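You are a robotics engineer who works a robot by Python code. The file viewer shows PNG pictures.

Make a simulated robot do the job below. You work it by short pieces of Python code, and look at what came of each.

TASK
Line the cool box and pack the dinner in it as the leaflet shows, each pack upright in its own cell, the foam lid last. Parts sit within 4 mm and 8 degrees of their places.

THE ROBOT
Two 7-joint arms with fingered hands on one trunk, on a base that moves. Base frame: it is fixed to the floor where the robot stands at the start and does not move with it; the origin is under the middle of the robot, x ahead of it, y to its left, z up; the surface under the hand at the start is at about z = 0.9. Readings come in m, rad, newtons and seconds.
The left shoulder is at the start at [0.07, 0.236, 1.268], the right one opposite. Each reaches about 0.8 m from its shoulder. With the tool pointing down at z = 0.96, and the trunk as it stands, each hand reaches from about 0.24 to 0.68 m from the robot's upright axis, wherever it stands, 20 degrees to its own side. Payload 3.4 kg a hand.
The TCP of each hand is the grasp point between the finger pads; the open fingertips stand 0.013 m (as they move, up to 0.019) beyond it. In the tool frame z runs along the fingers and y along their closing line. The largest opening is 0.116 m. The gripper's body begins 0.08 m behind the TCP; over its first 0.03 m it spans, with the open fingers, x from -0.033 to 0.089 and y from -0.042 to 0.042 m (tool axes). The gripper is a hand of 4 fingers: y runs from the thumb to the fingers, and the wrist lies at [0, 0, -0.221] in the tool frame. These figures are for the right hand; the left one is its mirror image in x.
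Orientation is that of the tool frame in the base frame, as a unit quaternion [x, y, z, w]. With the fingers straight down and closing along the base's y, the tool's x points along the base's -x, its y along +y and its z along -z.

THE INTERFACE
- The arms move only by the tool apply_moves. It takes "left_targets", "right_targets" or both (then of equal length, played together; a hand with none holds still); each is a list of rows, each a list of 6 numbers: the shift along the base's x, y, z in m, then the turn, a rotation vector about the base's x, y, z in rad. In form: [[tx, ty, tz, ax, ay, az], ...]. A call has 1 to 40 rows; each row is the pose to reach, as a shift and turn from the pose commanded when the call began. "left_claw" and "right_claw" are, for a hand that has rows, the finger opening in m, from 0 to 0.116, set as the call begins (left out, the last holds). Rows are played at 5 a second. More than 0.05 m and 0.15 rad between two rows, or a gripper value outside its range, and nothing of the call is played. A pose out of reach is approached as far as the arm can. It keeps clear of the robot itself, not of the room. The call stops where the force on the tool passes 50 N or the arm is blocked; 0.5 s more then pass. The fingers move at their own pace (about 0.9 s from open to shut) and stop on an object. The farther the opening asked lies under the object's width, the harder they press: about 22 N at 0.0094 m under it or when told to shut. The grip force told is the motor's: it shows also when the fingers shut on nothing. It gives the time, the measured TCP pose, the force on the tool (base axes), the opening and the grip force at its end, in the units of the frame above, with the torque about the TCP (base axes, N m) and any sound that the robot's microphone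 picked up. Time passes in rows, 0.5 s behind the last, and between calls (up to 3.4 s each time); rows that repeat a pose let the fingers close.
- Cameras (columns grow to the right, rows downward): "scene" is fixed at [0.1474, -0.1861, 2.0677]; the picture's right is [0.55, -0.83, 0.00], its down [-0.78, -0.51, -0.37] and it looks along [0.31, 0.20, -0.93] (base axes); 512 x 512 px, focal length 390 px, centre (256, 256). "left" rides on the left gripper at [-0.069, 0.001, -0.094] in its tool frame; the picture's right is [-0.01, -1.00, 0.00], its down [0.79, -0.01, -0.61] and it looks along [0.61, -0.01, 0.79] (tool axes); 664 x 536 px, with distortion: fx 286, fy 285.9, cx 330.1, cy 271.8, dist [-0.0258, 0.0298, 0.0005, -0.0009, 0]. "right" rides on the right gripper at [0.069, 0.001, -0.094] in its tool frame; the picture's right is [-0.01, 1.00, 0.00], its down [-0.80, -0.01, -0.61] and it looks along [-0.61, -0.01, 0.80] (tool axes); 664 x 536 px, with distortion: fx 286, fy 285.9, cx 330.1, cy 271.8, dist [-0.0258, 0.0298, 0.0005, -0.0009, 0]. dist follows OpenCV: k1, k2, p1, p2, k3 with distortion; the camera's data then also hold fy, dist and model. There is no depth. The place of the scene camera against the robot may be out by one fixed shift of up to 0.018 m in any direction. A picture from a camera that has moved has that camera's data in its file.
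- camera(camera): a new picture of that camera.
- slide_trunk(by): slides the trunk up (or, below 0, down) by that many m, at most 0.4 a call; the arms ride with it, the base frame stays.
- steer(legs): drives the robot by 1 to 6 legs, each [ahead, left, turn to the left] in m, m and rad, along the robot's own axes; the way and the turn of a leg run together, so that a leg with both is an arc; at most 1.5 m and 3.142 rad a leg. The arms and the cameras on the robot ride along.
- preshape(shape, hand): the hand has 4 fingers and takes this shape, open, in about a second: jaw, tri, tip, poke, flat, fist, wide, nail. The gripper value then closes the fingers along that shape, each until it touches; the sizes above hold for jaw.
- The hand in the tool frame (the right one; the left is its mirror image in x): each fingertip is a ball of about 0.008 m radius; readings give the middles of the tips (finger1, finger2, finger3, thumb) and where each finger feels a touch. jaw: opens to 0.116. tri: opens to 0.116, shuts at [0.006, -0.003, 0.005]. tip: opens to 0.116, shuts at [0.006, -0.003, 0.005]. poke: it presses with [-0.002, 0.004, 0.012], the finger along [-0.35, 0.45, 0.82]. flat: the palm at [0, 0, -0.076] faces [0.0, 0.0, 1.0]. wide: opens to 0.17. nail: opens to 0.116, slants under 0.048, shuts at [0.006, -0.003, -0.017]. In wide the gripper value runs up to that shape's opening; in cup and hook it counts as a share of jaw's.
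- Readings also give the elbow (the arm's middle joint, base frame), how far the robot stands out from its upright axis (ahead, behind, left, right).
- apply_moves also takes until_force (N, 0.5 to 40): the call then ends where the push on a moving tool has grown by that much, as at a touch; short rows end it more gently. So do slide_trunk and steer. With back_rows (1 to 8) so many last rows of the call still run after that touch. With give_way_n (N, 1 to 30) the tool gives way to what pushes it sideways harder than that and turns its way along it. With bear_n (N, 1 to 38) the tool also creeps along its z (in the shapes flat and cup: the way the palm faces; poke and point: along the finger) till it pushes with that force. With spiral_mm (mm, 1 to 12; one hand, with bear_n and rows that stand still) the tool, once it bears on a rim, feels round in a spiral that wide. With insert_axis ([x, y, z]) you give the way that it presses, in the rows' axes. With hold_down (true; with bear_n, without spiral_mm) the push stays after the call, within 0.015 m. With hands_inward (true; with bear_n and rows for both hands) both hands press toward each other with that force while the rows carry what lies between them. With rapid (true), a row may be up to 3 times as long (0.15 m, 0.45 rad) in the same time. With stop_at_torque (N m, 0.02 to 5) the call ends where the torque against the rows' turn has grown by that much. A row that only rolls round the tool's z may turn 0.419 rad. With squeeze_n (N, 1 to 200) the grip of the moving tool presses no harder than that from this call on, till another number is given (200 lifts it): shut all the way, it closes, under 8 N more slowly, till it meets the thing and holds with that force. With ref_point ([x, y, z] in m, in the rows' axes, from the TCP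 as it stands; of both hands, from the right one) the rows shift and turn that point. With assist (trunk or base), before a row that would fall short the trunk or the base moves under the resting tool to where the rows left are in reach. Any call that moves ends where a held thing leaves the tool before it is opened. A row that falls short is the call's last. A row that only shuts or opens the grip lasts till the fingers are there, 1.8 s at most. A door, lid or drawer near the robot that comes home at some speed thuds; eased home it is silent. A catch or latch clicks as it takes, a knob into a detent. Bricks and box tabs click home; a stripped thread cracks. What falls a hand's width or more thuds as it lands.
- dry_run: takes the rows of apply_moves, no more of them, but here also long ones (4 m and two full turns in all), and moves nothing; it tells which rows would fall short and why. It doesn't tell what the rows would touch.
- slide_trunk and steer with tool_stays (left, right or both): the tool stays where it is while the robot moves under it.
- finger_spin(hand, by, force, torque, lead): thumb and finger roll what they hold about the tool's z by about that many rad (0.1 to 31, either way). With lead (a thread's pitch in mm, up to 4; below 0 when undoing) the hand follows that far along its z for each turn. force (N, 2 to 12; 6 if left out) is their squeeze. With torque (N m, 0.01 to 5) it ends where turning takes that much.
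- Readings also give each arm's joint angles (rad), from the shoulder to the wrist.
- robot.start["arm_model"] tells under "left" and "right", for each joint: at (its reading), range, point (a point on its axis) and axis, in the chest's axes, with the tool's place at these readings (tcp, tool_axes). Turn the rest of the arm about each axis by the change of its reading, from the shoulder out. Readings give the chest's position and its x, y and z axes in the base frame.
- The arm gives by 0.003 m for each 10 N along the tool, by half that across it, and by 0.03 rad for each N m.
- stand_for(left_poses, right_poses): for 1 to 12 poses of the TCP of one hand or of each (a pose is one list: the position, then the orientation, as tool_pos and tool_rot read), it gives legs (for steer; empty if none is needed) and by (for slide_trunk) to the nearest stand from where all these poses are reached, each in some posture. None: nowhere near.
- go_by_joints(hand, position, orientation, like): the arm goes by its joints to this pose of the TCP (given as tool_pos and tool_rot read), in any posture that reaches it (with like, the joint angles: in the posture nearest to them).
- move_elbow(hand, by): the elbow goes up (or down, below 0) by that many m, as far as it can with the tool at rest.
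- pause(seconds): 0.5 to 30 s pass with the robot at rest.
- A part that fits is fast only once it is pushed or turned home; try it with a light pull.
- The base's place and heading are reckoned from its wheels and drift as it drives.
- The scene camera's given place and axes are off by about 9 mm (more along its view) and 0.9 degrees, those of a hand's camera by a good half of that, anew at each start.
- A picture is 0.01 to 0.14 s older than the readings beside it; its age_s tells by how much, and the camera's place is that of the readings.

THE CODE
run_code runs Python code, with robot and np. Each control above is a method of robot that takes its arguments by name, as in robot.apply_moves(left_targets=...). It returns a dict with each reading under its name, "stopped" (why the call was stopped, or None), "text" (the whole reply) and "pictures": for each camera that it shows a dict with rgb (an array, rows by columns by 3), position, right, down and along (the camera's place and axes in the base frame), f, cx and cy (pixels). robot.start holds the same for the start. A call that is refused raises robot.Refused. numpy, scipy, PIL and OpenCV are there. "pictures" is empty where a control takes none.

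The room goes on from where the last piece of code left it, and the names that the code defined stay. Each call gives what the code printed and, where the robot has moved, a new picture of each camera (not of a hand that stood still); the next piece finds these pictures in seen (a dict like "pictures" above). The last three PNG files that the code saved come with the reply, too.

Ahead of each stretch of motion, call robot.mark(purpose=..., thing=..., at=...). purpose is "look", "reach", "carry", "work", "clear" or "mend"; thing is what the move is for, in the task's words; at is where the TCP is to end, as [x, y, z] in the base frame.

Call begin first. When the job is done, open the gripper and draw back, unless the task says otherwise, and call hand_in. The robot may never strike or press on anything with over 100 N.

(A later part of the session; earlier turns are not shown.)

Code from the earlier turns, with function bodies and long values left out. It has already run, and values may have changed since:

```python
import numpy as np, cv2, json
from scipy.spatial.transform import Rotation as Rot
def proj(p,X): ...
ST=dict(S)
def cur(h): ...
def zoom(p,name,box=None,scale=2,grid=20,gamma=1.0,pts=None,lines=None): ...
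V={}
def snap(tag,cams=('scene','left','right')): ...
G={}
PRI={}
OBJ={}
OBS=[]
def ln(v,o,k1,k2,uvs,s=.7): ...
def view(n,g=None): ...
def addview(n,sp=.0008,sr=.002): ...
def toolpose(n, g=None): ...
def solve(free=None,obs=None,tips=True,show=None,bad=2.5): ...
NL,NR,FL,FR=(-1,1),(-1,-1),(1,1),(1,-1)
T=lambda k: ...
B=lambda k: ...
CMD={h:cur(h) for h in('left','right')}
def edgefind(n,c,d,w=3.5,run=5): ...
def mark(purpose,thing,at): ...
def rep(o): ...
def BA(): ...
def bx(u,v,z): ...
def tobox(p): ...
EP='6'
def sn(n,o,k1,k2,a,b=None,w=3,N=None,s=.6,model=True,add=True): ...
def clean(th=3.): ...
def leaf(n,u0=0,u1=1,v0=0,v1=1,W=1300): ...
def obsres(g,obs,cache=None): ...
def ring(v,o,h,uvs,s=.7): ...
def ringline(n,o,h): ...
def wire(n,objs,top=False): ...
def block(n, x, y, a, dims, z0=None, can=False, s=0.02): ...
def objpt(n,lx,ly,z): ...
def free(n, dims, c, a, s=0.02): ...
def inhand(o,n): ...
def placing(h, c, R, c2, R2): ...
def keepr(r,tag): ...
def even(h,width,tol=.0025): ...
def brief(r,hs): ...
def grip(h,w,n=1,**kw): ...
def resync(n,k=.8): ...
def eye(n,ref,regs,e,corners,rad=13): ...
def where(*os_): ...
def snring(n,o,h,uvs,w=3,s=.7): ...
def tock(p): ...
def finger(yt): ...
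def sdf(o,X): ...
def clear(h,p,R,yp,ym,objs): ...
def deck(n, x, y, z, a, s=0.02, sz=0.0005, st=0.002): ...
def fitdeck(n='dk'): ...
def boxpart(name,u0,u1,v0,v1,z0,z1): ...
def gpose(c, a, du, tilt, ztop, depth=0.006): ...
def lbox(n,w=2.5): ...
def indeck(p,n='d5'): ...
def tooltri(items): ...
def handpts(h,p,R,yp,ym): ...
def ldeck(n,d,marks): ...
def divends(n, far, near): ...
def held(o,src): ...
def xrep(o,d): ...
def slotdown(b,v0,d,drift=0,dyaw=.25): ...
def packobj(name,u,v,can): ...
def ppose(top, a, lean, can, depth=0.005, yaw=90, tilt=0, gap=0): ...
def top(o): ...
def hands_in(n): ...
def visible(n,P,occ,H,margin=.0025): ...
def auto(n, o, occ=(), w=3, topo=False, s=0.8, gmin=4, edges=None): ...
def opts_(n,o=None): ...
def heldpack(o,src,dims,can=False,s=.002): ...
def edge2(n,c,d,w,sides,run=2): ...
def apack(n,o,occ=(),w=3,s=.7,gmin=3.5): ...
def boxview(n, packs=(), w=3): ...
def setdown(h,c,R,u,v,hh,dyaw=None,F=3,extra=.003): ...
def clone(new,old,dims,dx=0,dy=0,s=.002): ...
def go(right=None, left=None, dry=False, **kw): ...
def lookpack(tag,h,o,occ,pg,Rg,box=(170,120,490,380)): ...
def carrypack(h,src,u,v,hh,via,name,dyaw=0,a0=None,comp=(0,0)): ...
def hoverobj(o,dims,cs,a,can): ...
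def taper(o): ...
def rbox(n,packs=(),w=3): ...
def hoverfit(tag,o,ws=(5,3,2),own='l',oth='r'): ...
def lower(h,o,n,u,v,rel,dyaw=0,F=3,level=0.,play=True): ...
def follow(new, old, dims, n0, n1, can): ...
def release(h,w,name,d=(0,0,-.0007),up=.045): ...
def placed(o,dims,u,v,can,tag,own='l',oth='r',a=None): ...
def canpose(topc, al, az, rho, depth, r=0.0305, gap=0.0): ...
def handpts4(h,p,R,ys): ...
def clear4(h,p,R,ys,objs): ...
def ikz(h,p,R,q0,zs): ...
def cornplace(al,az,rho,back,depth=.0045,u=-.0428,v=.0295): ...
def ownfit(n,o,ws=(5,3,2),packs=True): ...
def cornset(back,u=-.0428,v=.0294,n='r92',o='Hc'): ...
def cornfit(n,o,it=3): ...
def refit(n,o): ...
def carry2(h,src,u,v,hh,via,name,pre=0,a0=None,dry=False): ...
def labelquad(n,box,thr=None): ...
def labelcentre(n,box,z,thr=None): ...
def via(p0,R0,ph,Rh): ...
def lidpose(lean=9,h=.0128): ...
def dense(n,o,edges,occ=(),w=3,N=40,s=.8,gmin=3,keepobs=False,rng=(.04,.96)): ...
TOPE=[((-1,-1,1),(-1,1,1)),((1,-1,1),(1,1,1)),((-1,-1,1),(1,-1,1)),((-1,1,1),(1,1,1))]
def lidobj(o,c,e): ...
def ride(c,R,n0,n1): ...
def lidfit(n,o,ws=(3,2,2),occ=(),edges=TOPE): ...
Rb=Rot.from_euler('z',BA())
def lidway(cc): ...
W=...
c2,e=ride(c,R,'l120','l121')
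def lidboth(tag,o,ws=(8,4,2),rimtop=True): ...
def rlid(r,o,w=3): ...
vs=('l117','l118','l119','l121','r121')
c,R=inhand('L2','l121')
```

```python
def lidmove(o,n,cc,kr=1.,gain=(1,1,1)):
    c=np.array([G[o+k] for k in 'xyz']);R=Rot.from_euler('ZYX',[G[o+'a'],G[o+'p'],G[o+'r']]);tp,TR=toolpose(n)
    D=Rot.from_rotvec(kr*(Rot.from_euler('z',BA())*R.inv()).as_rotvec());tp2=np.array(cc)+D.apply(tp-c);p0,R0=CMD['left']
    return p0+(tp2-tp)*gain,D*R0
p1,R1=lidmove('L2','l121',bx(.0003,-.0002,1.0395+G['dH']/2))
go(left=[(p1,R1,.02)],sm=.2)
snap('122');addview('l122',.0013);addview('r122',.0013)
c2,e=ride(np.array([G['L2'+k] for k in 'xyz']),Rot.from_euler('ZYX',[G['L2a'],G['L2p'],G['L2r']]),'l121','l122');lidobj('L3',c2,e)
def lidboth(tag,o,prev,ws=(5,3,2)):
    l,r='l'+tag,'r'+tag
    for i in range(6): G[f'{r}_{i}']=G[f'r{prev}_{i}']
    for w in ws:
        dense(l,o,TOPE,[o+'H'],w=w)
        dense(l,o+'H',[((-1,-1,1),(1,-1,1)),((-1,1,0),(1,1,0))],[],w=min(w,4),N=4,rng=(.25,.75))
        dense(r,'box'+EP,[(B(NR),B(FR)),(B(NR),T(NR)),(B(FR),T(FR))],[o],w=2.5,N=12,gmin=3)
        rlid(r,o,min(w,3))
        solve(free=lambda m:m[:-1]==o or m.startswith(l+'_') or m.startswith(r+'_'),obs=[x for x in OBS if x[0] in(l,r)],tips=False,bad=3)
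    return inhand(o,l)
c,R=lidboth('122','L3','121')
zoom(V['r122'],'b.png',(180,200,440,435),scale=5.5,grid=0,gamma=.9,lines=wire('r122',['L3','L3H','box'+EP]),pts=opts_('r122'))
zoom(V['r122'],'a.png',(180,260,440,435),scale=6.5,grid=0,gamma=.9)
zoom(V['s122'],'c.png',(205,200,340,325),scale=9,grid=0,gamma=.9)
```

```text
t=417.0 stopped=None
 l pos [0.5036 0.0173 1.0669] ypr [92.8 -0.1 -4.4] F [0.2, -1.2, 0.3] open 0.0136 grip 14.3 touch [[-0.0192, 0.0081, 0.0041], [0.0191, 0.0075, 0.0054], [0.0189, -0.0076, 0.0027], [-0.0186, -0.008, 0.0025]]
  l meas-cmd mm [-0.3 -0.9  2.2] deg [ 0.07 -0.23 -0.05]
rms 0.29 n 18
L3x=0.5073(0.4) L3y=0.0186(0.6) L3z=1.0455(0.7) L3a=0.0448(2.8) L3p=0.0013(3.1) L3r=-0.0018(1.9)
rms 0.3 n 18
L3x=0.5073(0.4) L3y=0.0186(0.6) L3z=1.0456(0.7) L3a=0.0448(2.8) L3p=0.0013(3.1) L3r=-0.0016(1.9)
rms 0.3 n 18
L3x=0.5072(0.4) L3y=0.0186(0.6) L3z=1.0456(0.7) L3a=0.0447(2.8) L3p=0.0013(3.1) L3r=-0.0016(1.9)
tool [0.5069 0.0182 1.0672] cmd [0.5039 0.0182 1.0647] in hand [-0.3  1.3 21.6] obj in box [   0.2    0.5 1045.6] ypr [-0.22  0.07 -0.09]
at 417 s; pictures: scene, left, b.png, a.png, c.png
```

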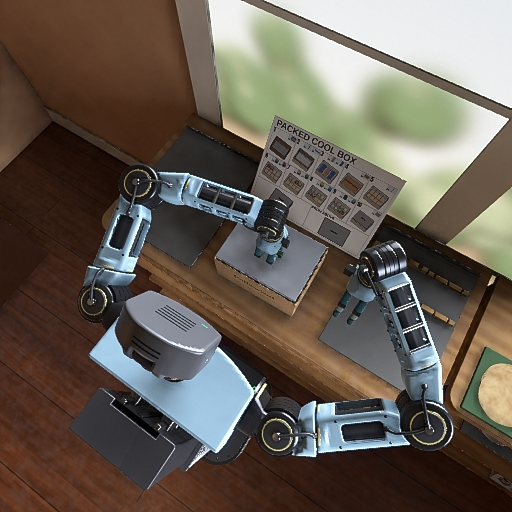

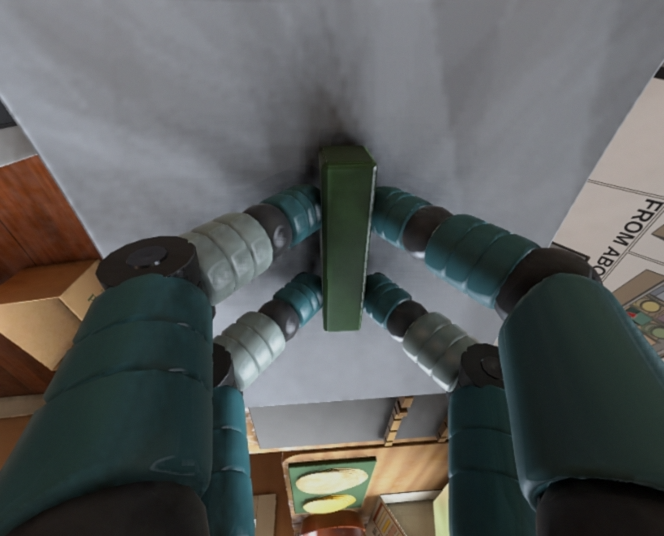

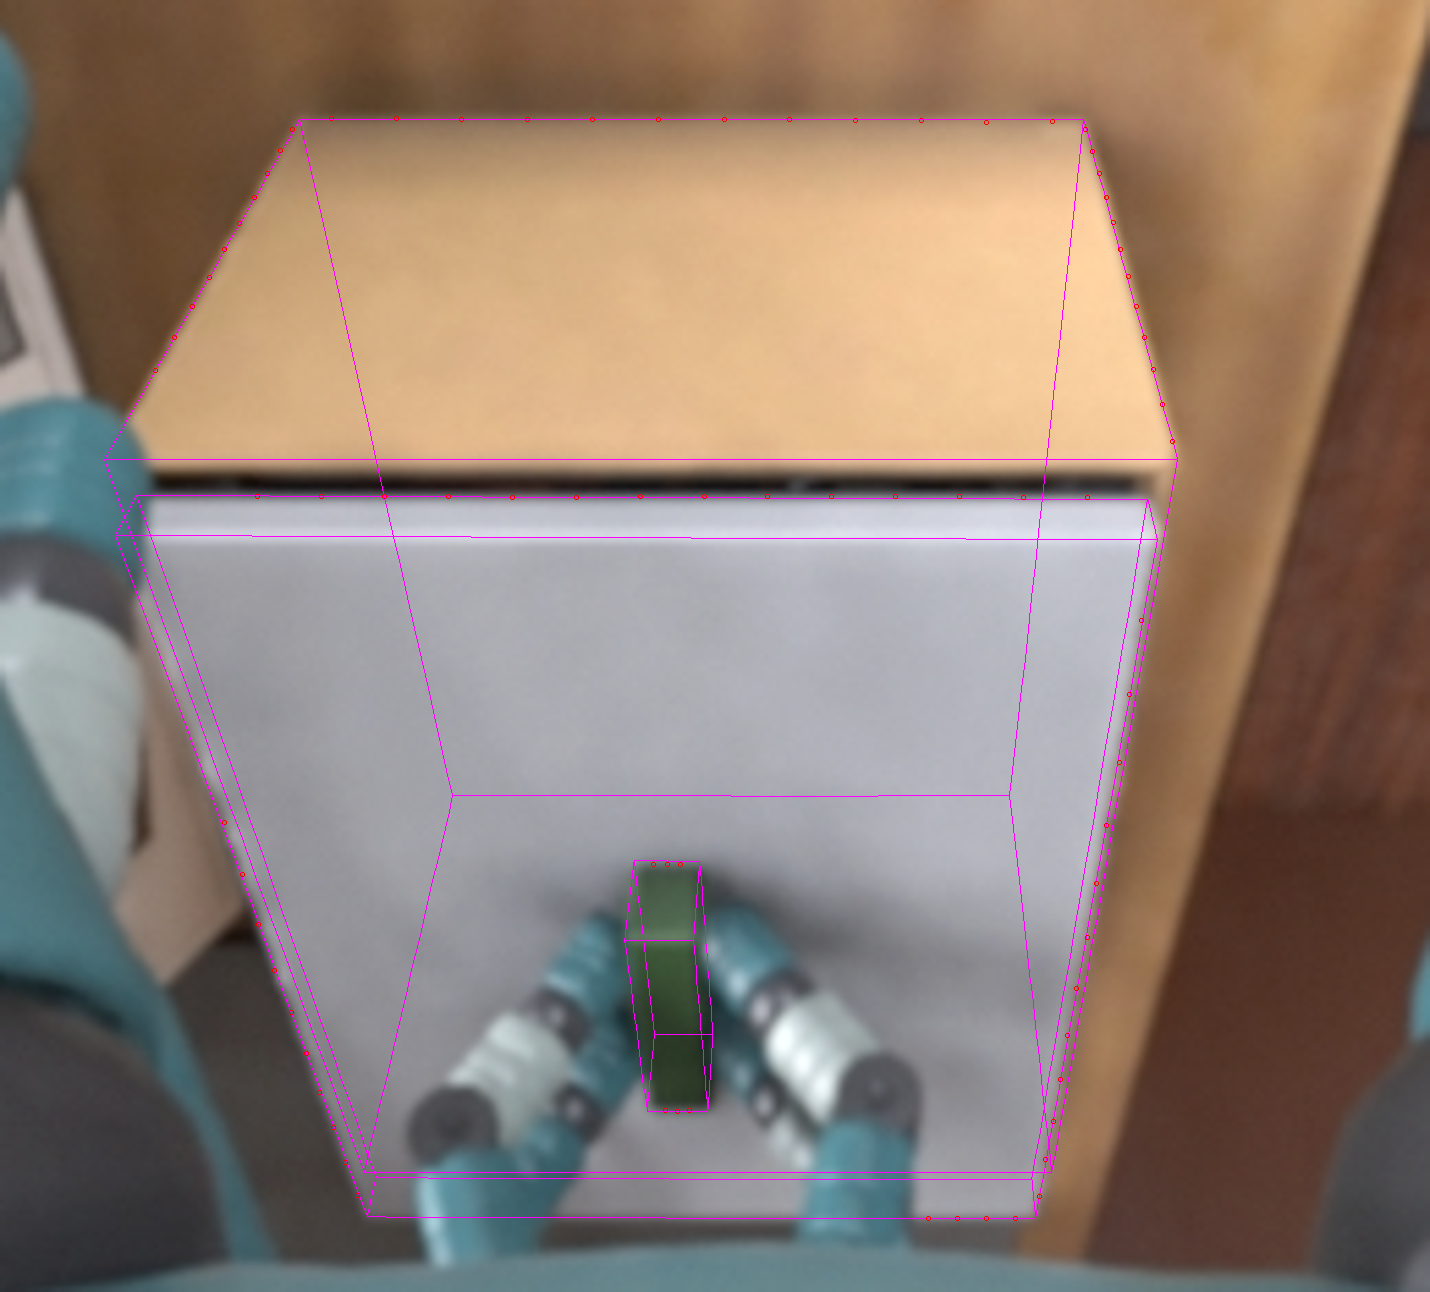

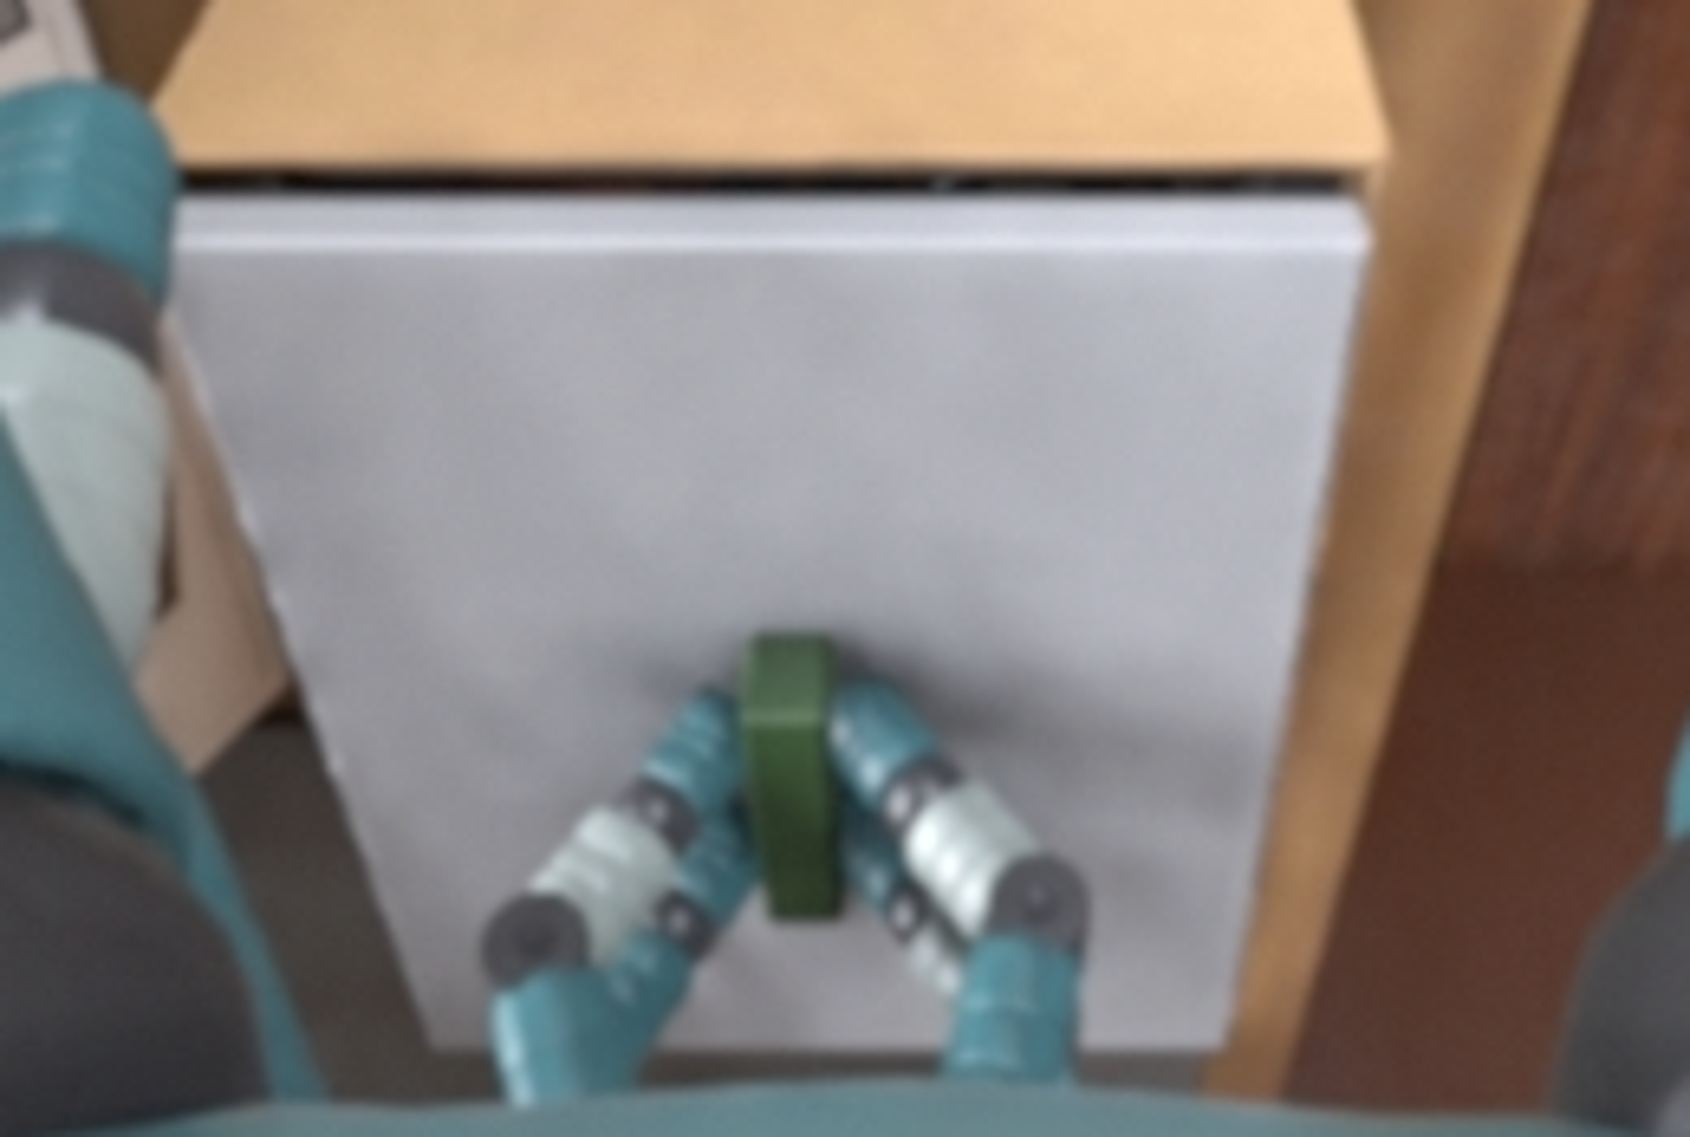

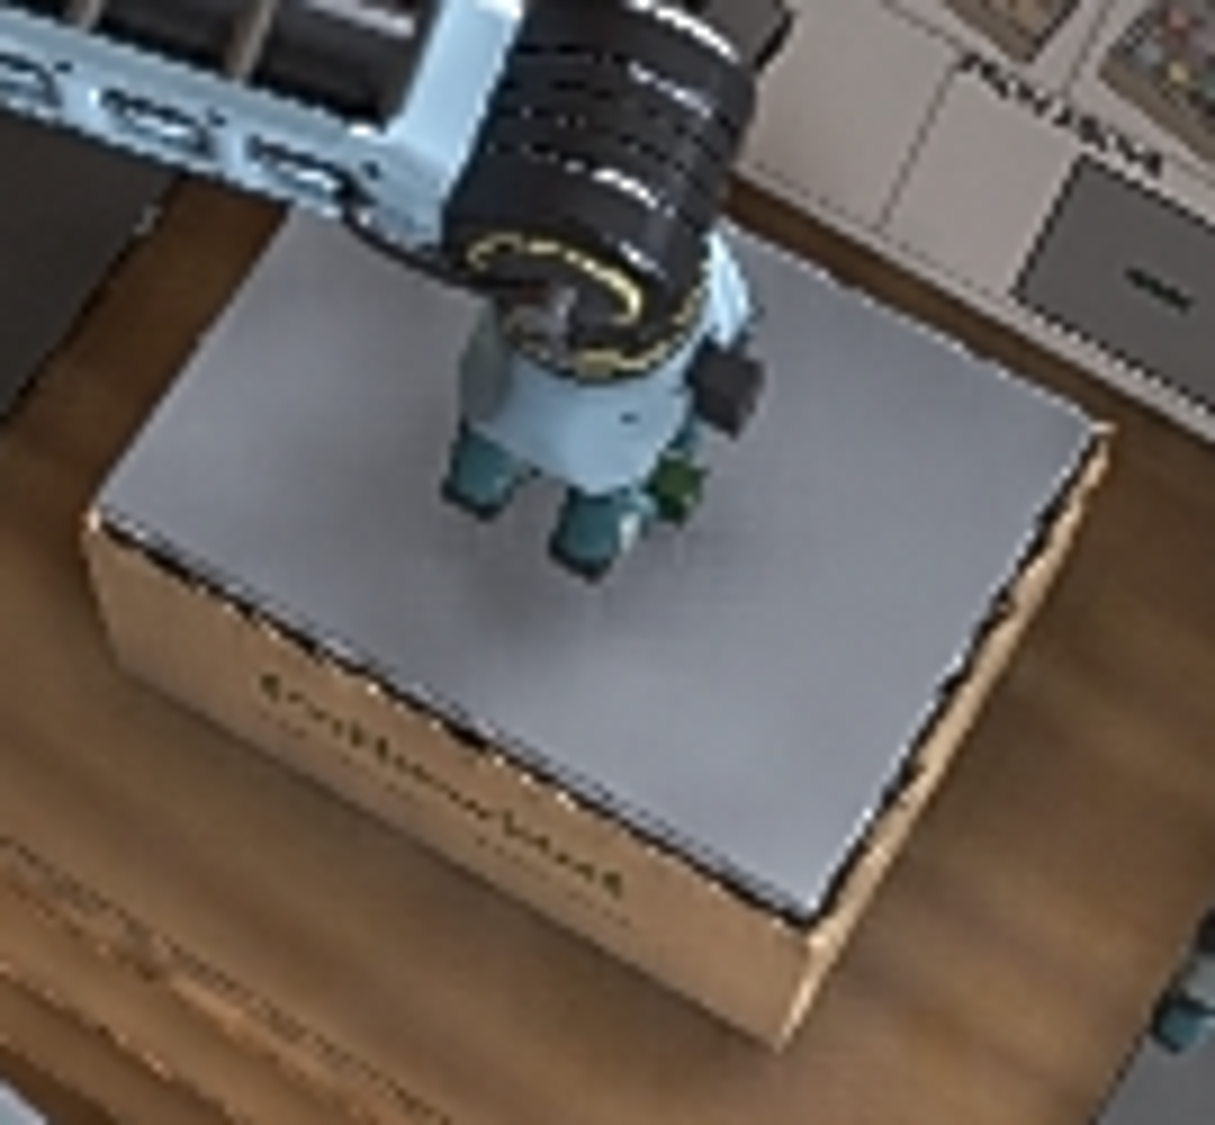

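```python
p0,R0=CMD['left'];z0=cur('left')[0][2]
R1=Rot.from_euler('z',.002)*R0
mark('carry','foam lid',p0-[0,0,.0156])
r=go(left=[(p0+[0,-.0002,-.0205],R1,.015)],sm=.2,until_force=3)
print('went down',round((z0-cur('left')[0][2])*1000,1),'expected 15.6',ST['left_moment'])
snap('123');addview('l123',.0013);addview('r123',.0013)
c2,e=ride(np.array([G['L3'+k] for k in 'xyz']),Rot.from_euler('ZYX',[G['L3a'],G['L3p'],G['L3r']]),'l122','l123');lidobj('L4',c2,e)
zoom(V['r123'],'a.png',(180,260,440,435),scale=6.5,grid=0,gamma=.9)
zoom(V['l123'],'b.png',(0,0,664,480),scale=2.5,grid=0,gamma=.8,lines=wire('l123',['L4','L4H','box'+EP],top=True))
zoom(V['s123'],'c.png',(205,200,340,325),scale=9,grid=0,gamma=.9)
```

```text
t=418.8 stopped=stopped in row 6 (left hand): the force on the tool changed by as much as was asked; the commanded pose now lies on the row's line, as far along as the tool got
 l pos [0.5057 0.0179 1.0578] ypr [92.9 -0.5 -4.2] F [-0.1, -1.7, 2.7] open 0.0136 grip 13.5 touch [[-0.0186, 0.0082, 0.0045], [0.0194, 0.0077, 0.0055], [0.0192, -0.0075, 0.004], [-0.0182, -0.0079, 0.0029]]
  l meas-cmd mm [ 1.8 -0.3  0. ] deg [ 0.55 -0.05 -0.07]
went down 9.1 expected 15.6 [0.25, 0.01, -0.04]
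at 419 s; pictures: scene, left, a.png, b.png, c.png
```

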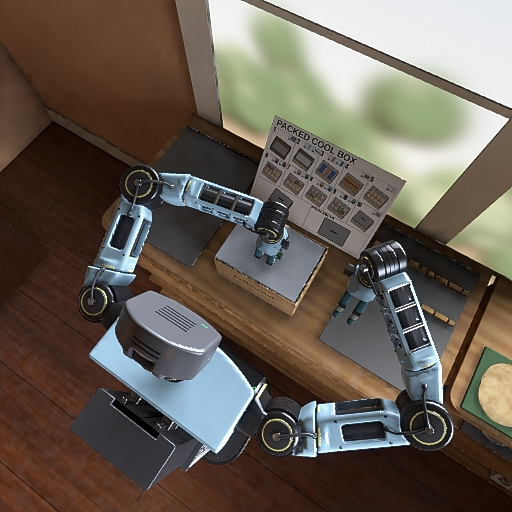

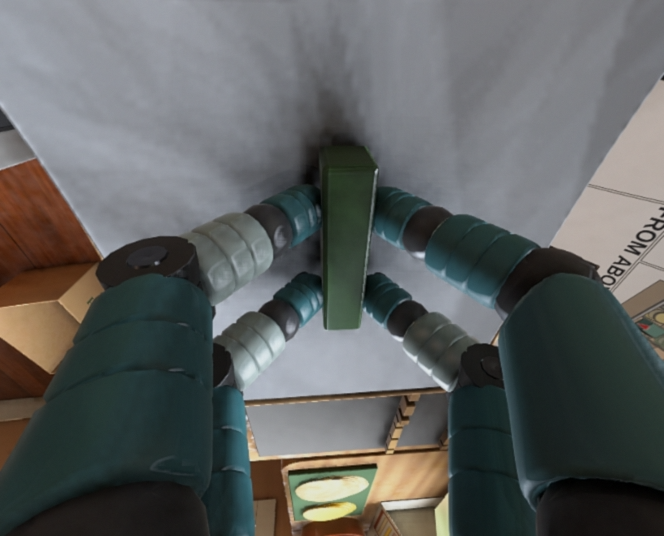

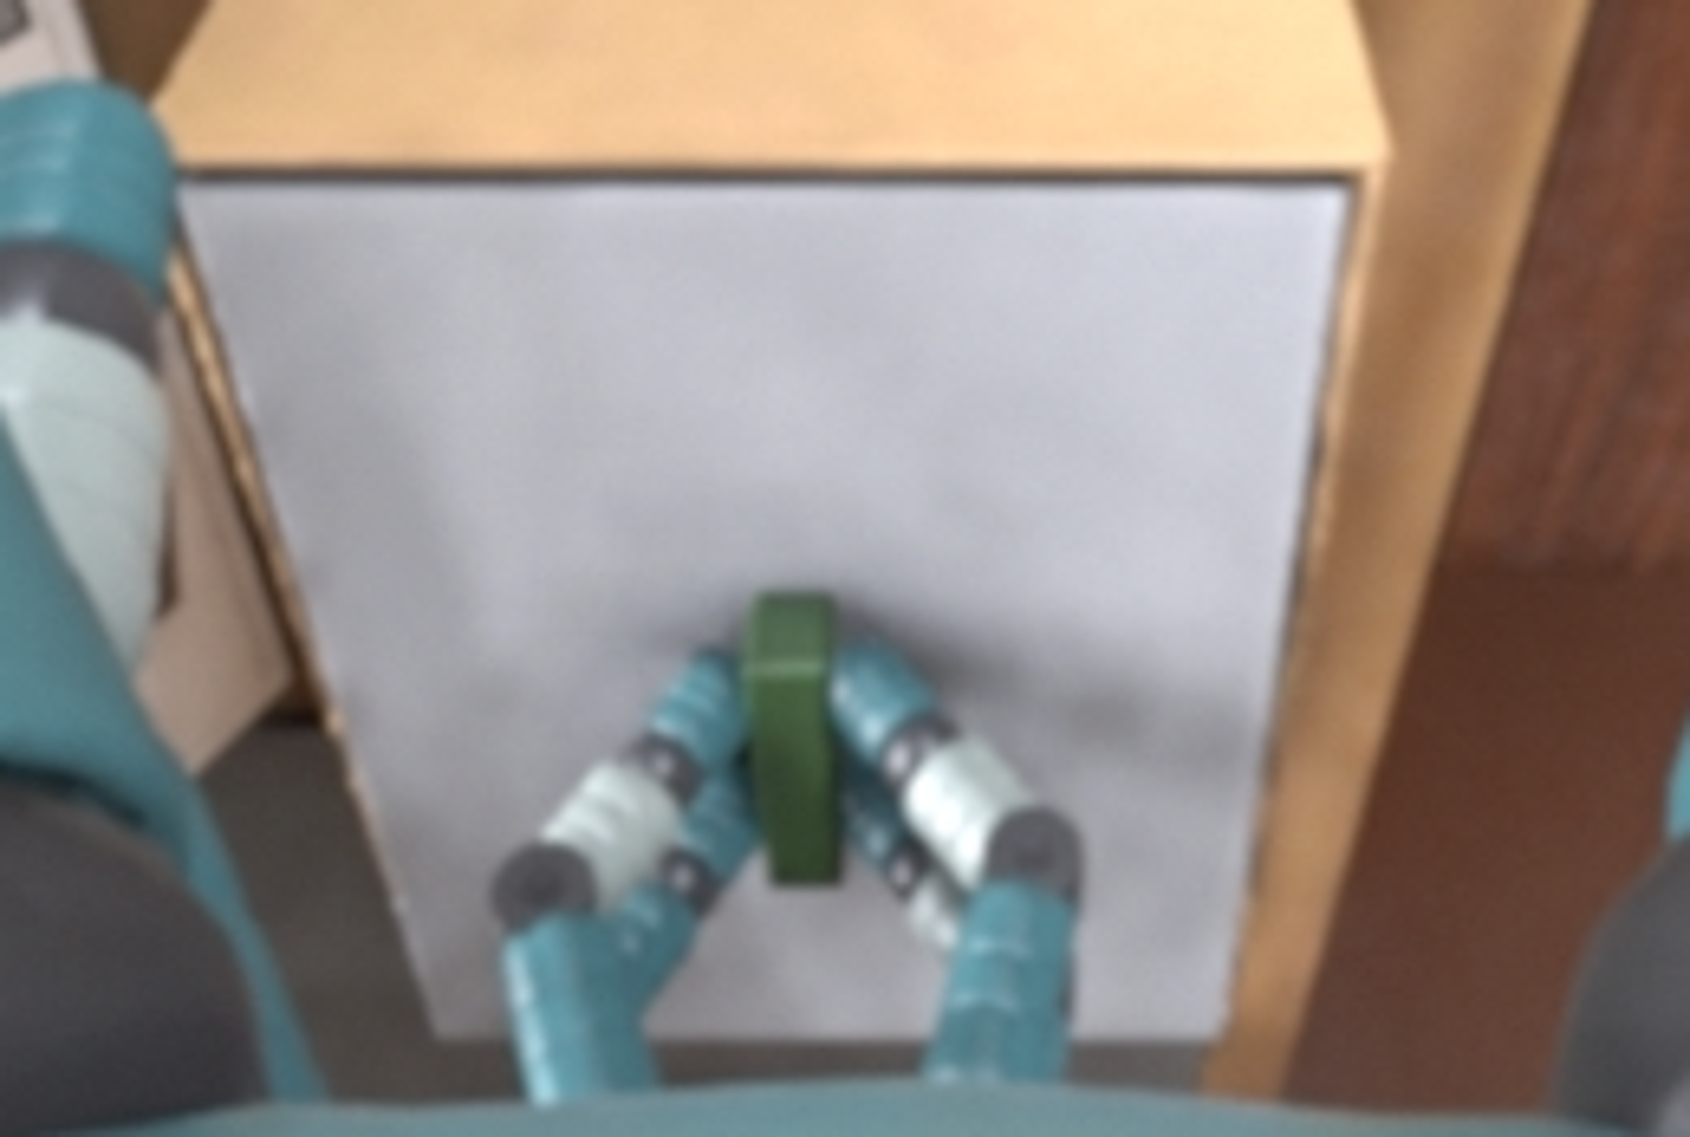

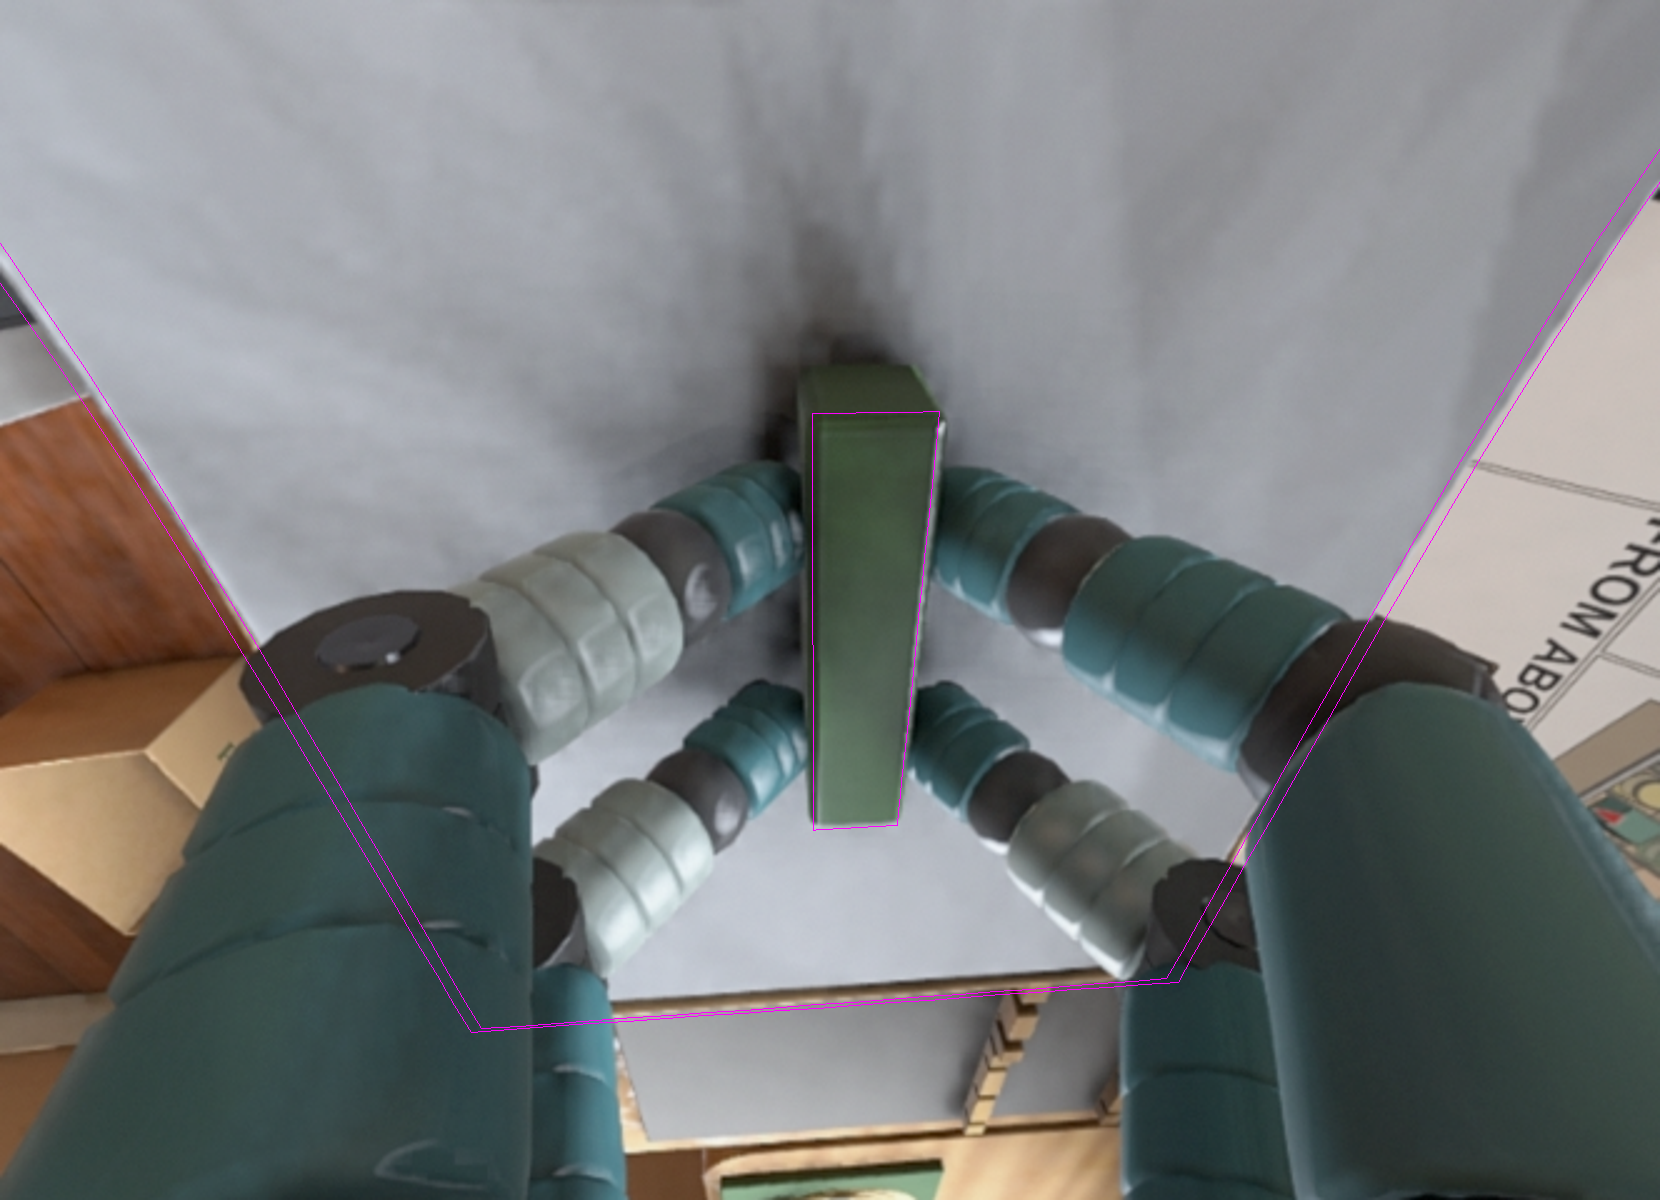

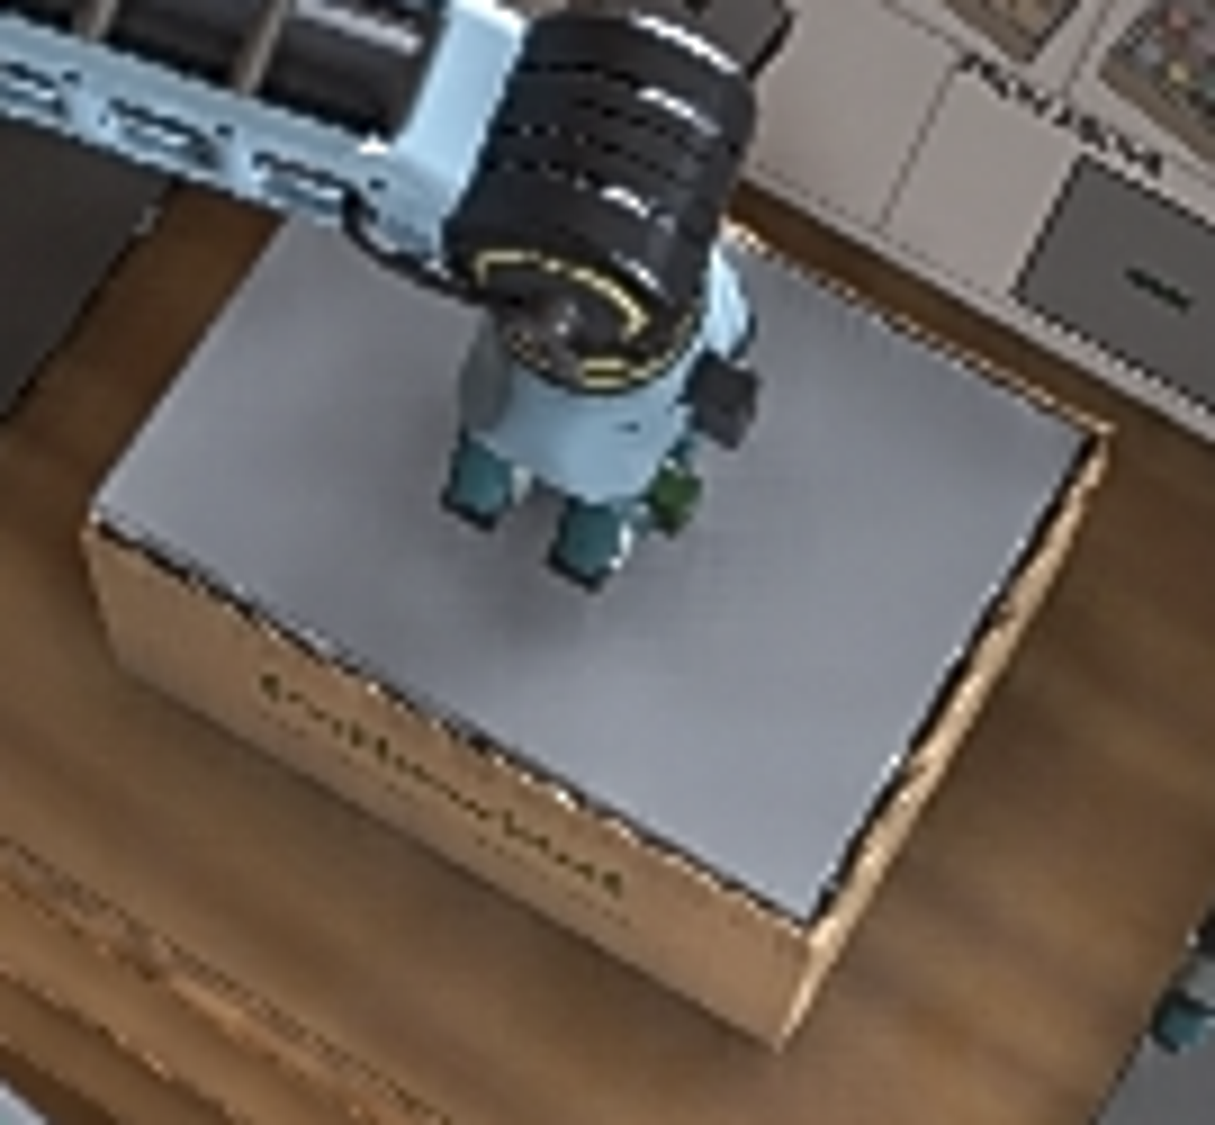

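```python
def rlid2(r,o,w=3,right='top'):
    f=OBJ[o](G);fh=OBJ[o+'H'](G);p=view(r)
    OBS[:]=[x for x in OBS if not(x[0]==r and x[1] in(o,o+'H'))]
    for ob,ff,k1,k2,ts,s in((o,f,(1,-1,1),(1,1,1),np.linspace(.15,.95,10),1.2),(o,f,(-1,-1,1),(-1,1,1),np.linspace(.08,.95,12),1.2),(o,f,(-1,1,1),(1,1,1),np.r_[np.linspace(.03,.16,4),np.linspace(.42,.68,5),.94,.97],.8),(o+'H',fh,(-1,-1,0),(1,-1,0),[.3,.5,.7],.6),(o+'H',fh,(-1,1,1),(1,1,1),[.3,.5,.7],.6)):
        a,b=ff(k1),ff(k2);P=a+np.array(ts)[:,None]*(b-a);out=[]
        for q,q2 in zip(proj(p,P),proj(p,P+.01*(b-a))):
            e,g=edgefind(r,q,(q2-q)/np.linalg.norm(q2-q),w,run=2)
            if e is not None and g>3: out.append(e)
        if out: ln(r,ob,k1,k2,out,s)
G['L4r']+=.033
for i in range(6): G[f'r123_{i}']=G[f'r122_{i}']
for w in(4,2.5,2):
    dense('l123','L4',TOPE,['L4H'],w=min(w,3))
    dense('l123','L4H',[((-1,-1,1),(1,-1,1)),((-1,1,0),(1,1,0))],[],w=min(w,4),N=4,rng=(.25,.75))
    dense('r123','box'+EP,[(B(NR),B(FR)),(B(NR),T(NR)),(B(FR),T(FR))],['L4'],w=2.5,N=12,gmin=3)
    rlid2('r123','L4',min(w,3))
    solve(free=lambda m:m[:-1]=='L4' or m.startswith('l123_') or m.startswith('r123_'),obs=[x for x in OBS if x[0] in('l123','r123')],tips=False,bad=3)
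inhand('L4','l123');f=OBJ['L4'](G)
for k in((0,1,0),(0,-1,0),(0,-1,1)): print(k,np.round(tobox(f(k))*1000,1))
zoom(V['l123'],'a.png',(225,360,475,430),scale=7,grid=0,gamma=.8,lines=wire('l123',['L4','box'+EP],top=True),pts=opts_('l123'))
zoom(V['l123'],'c.png',(225,360,475,430),scale=7,grid=10,gamma=.8)
zoom(V['r123'],'b.png',(180,260,440,435),scale=6.5,grid=0,gamma=.9,lines=wire('r123',['L4','L4H','box'+EP],top=True),pts=opts_('r123'))
```

```text
rms 0.37 n 18
L4x=0.5077(0.4) L4y=0.0216(0.9) L4z=1.0356(0.8) L4a=0.0443(3.6) L4p=0.0029(3.4) L4r=0.0440(1.9)
rms 0.39 n 18
L4x=0.5078(0.4) L4y=0.0215(0.9) L4z=1.0358(0.8) L4a=0.0448(3.6) L4p=0.0025(3.4) L4r=0.0441(1.9)
rms 0.32 n 18
L4x=0.5078(0.4) L4y=0.0215(0.9) L4z=1.0358(0.8) L4a=0.0470(3.6) L4p=0.0016(3.4) L4r=0.0440(1.9)
tool [0.5074 0.0202 1.0571] cmd [0.5039 0.0182 1.0578] in hand [-1.1  1.1 21.4] obj in box [   0.9    3.3 1035.8] ypr [-0.09  0.09  2.52]
(0, 1, 0) [   1.1  132.6 1036. ]
(0, -1, 0) [   0.6 -125.5 1024.6]
(0, -1, 1) [   0.7 -126.  1035.6]
at 419 s; pictures: a.png, c.png, b.png
```

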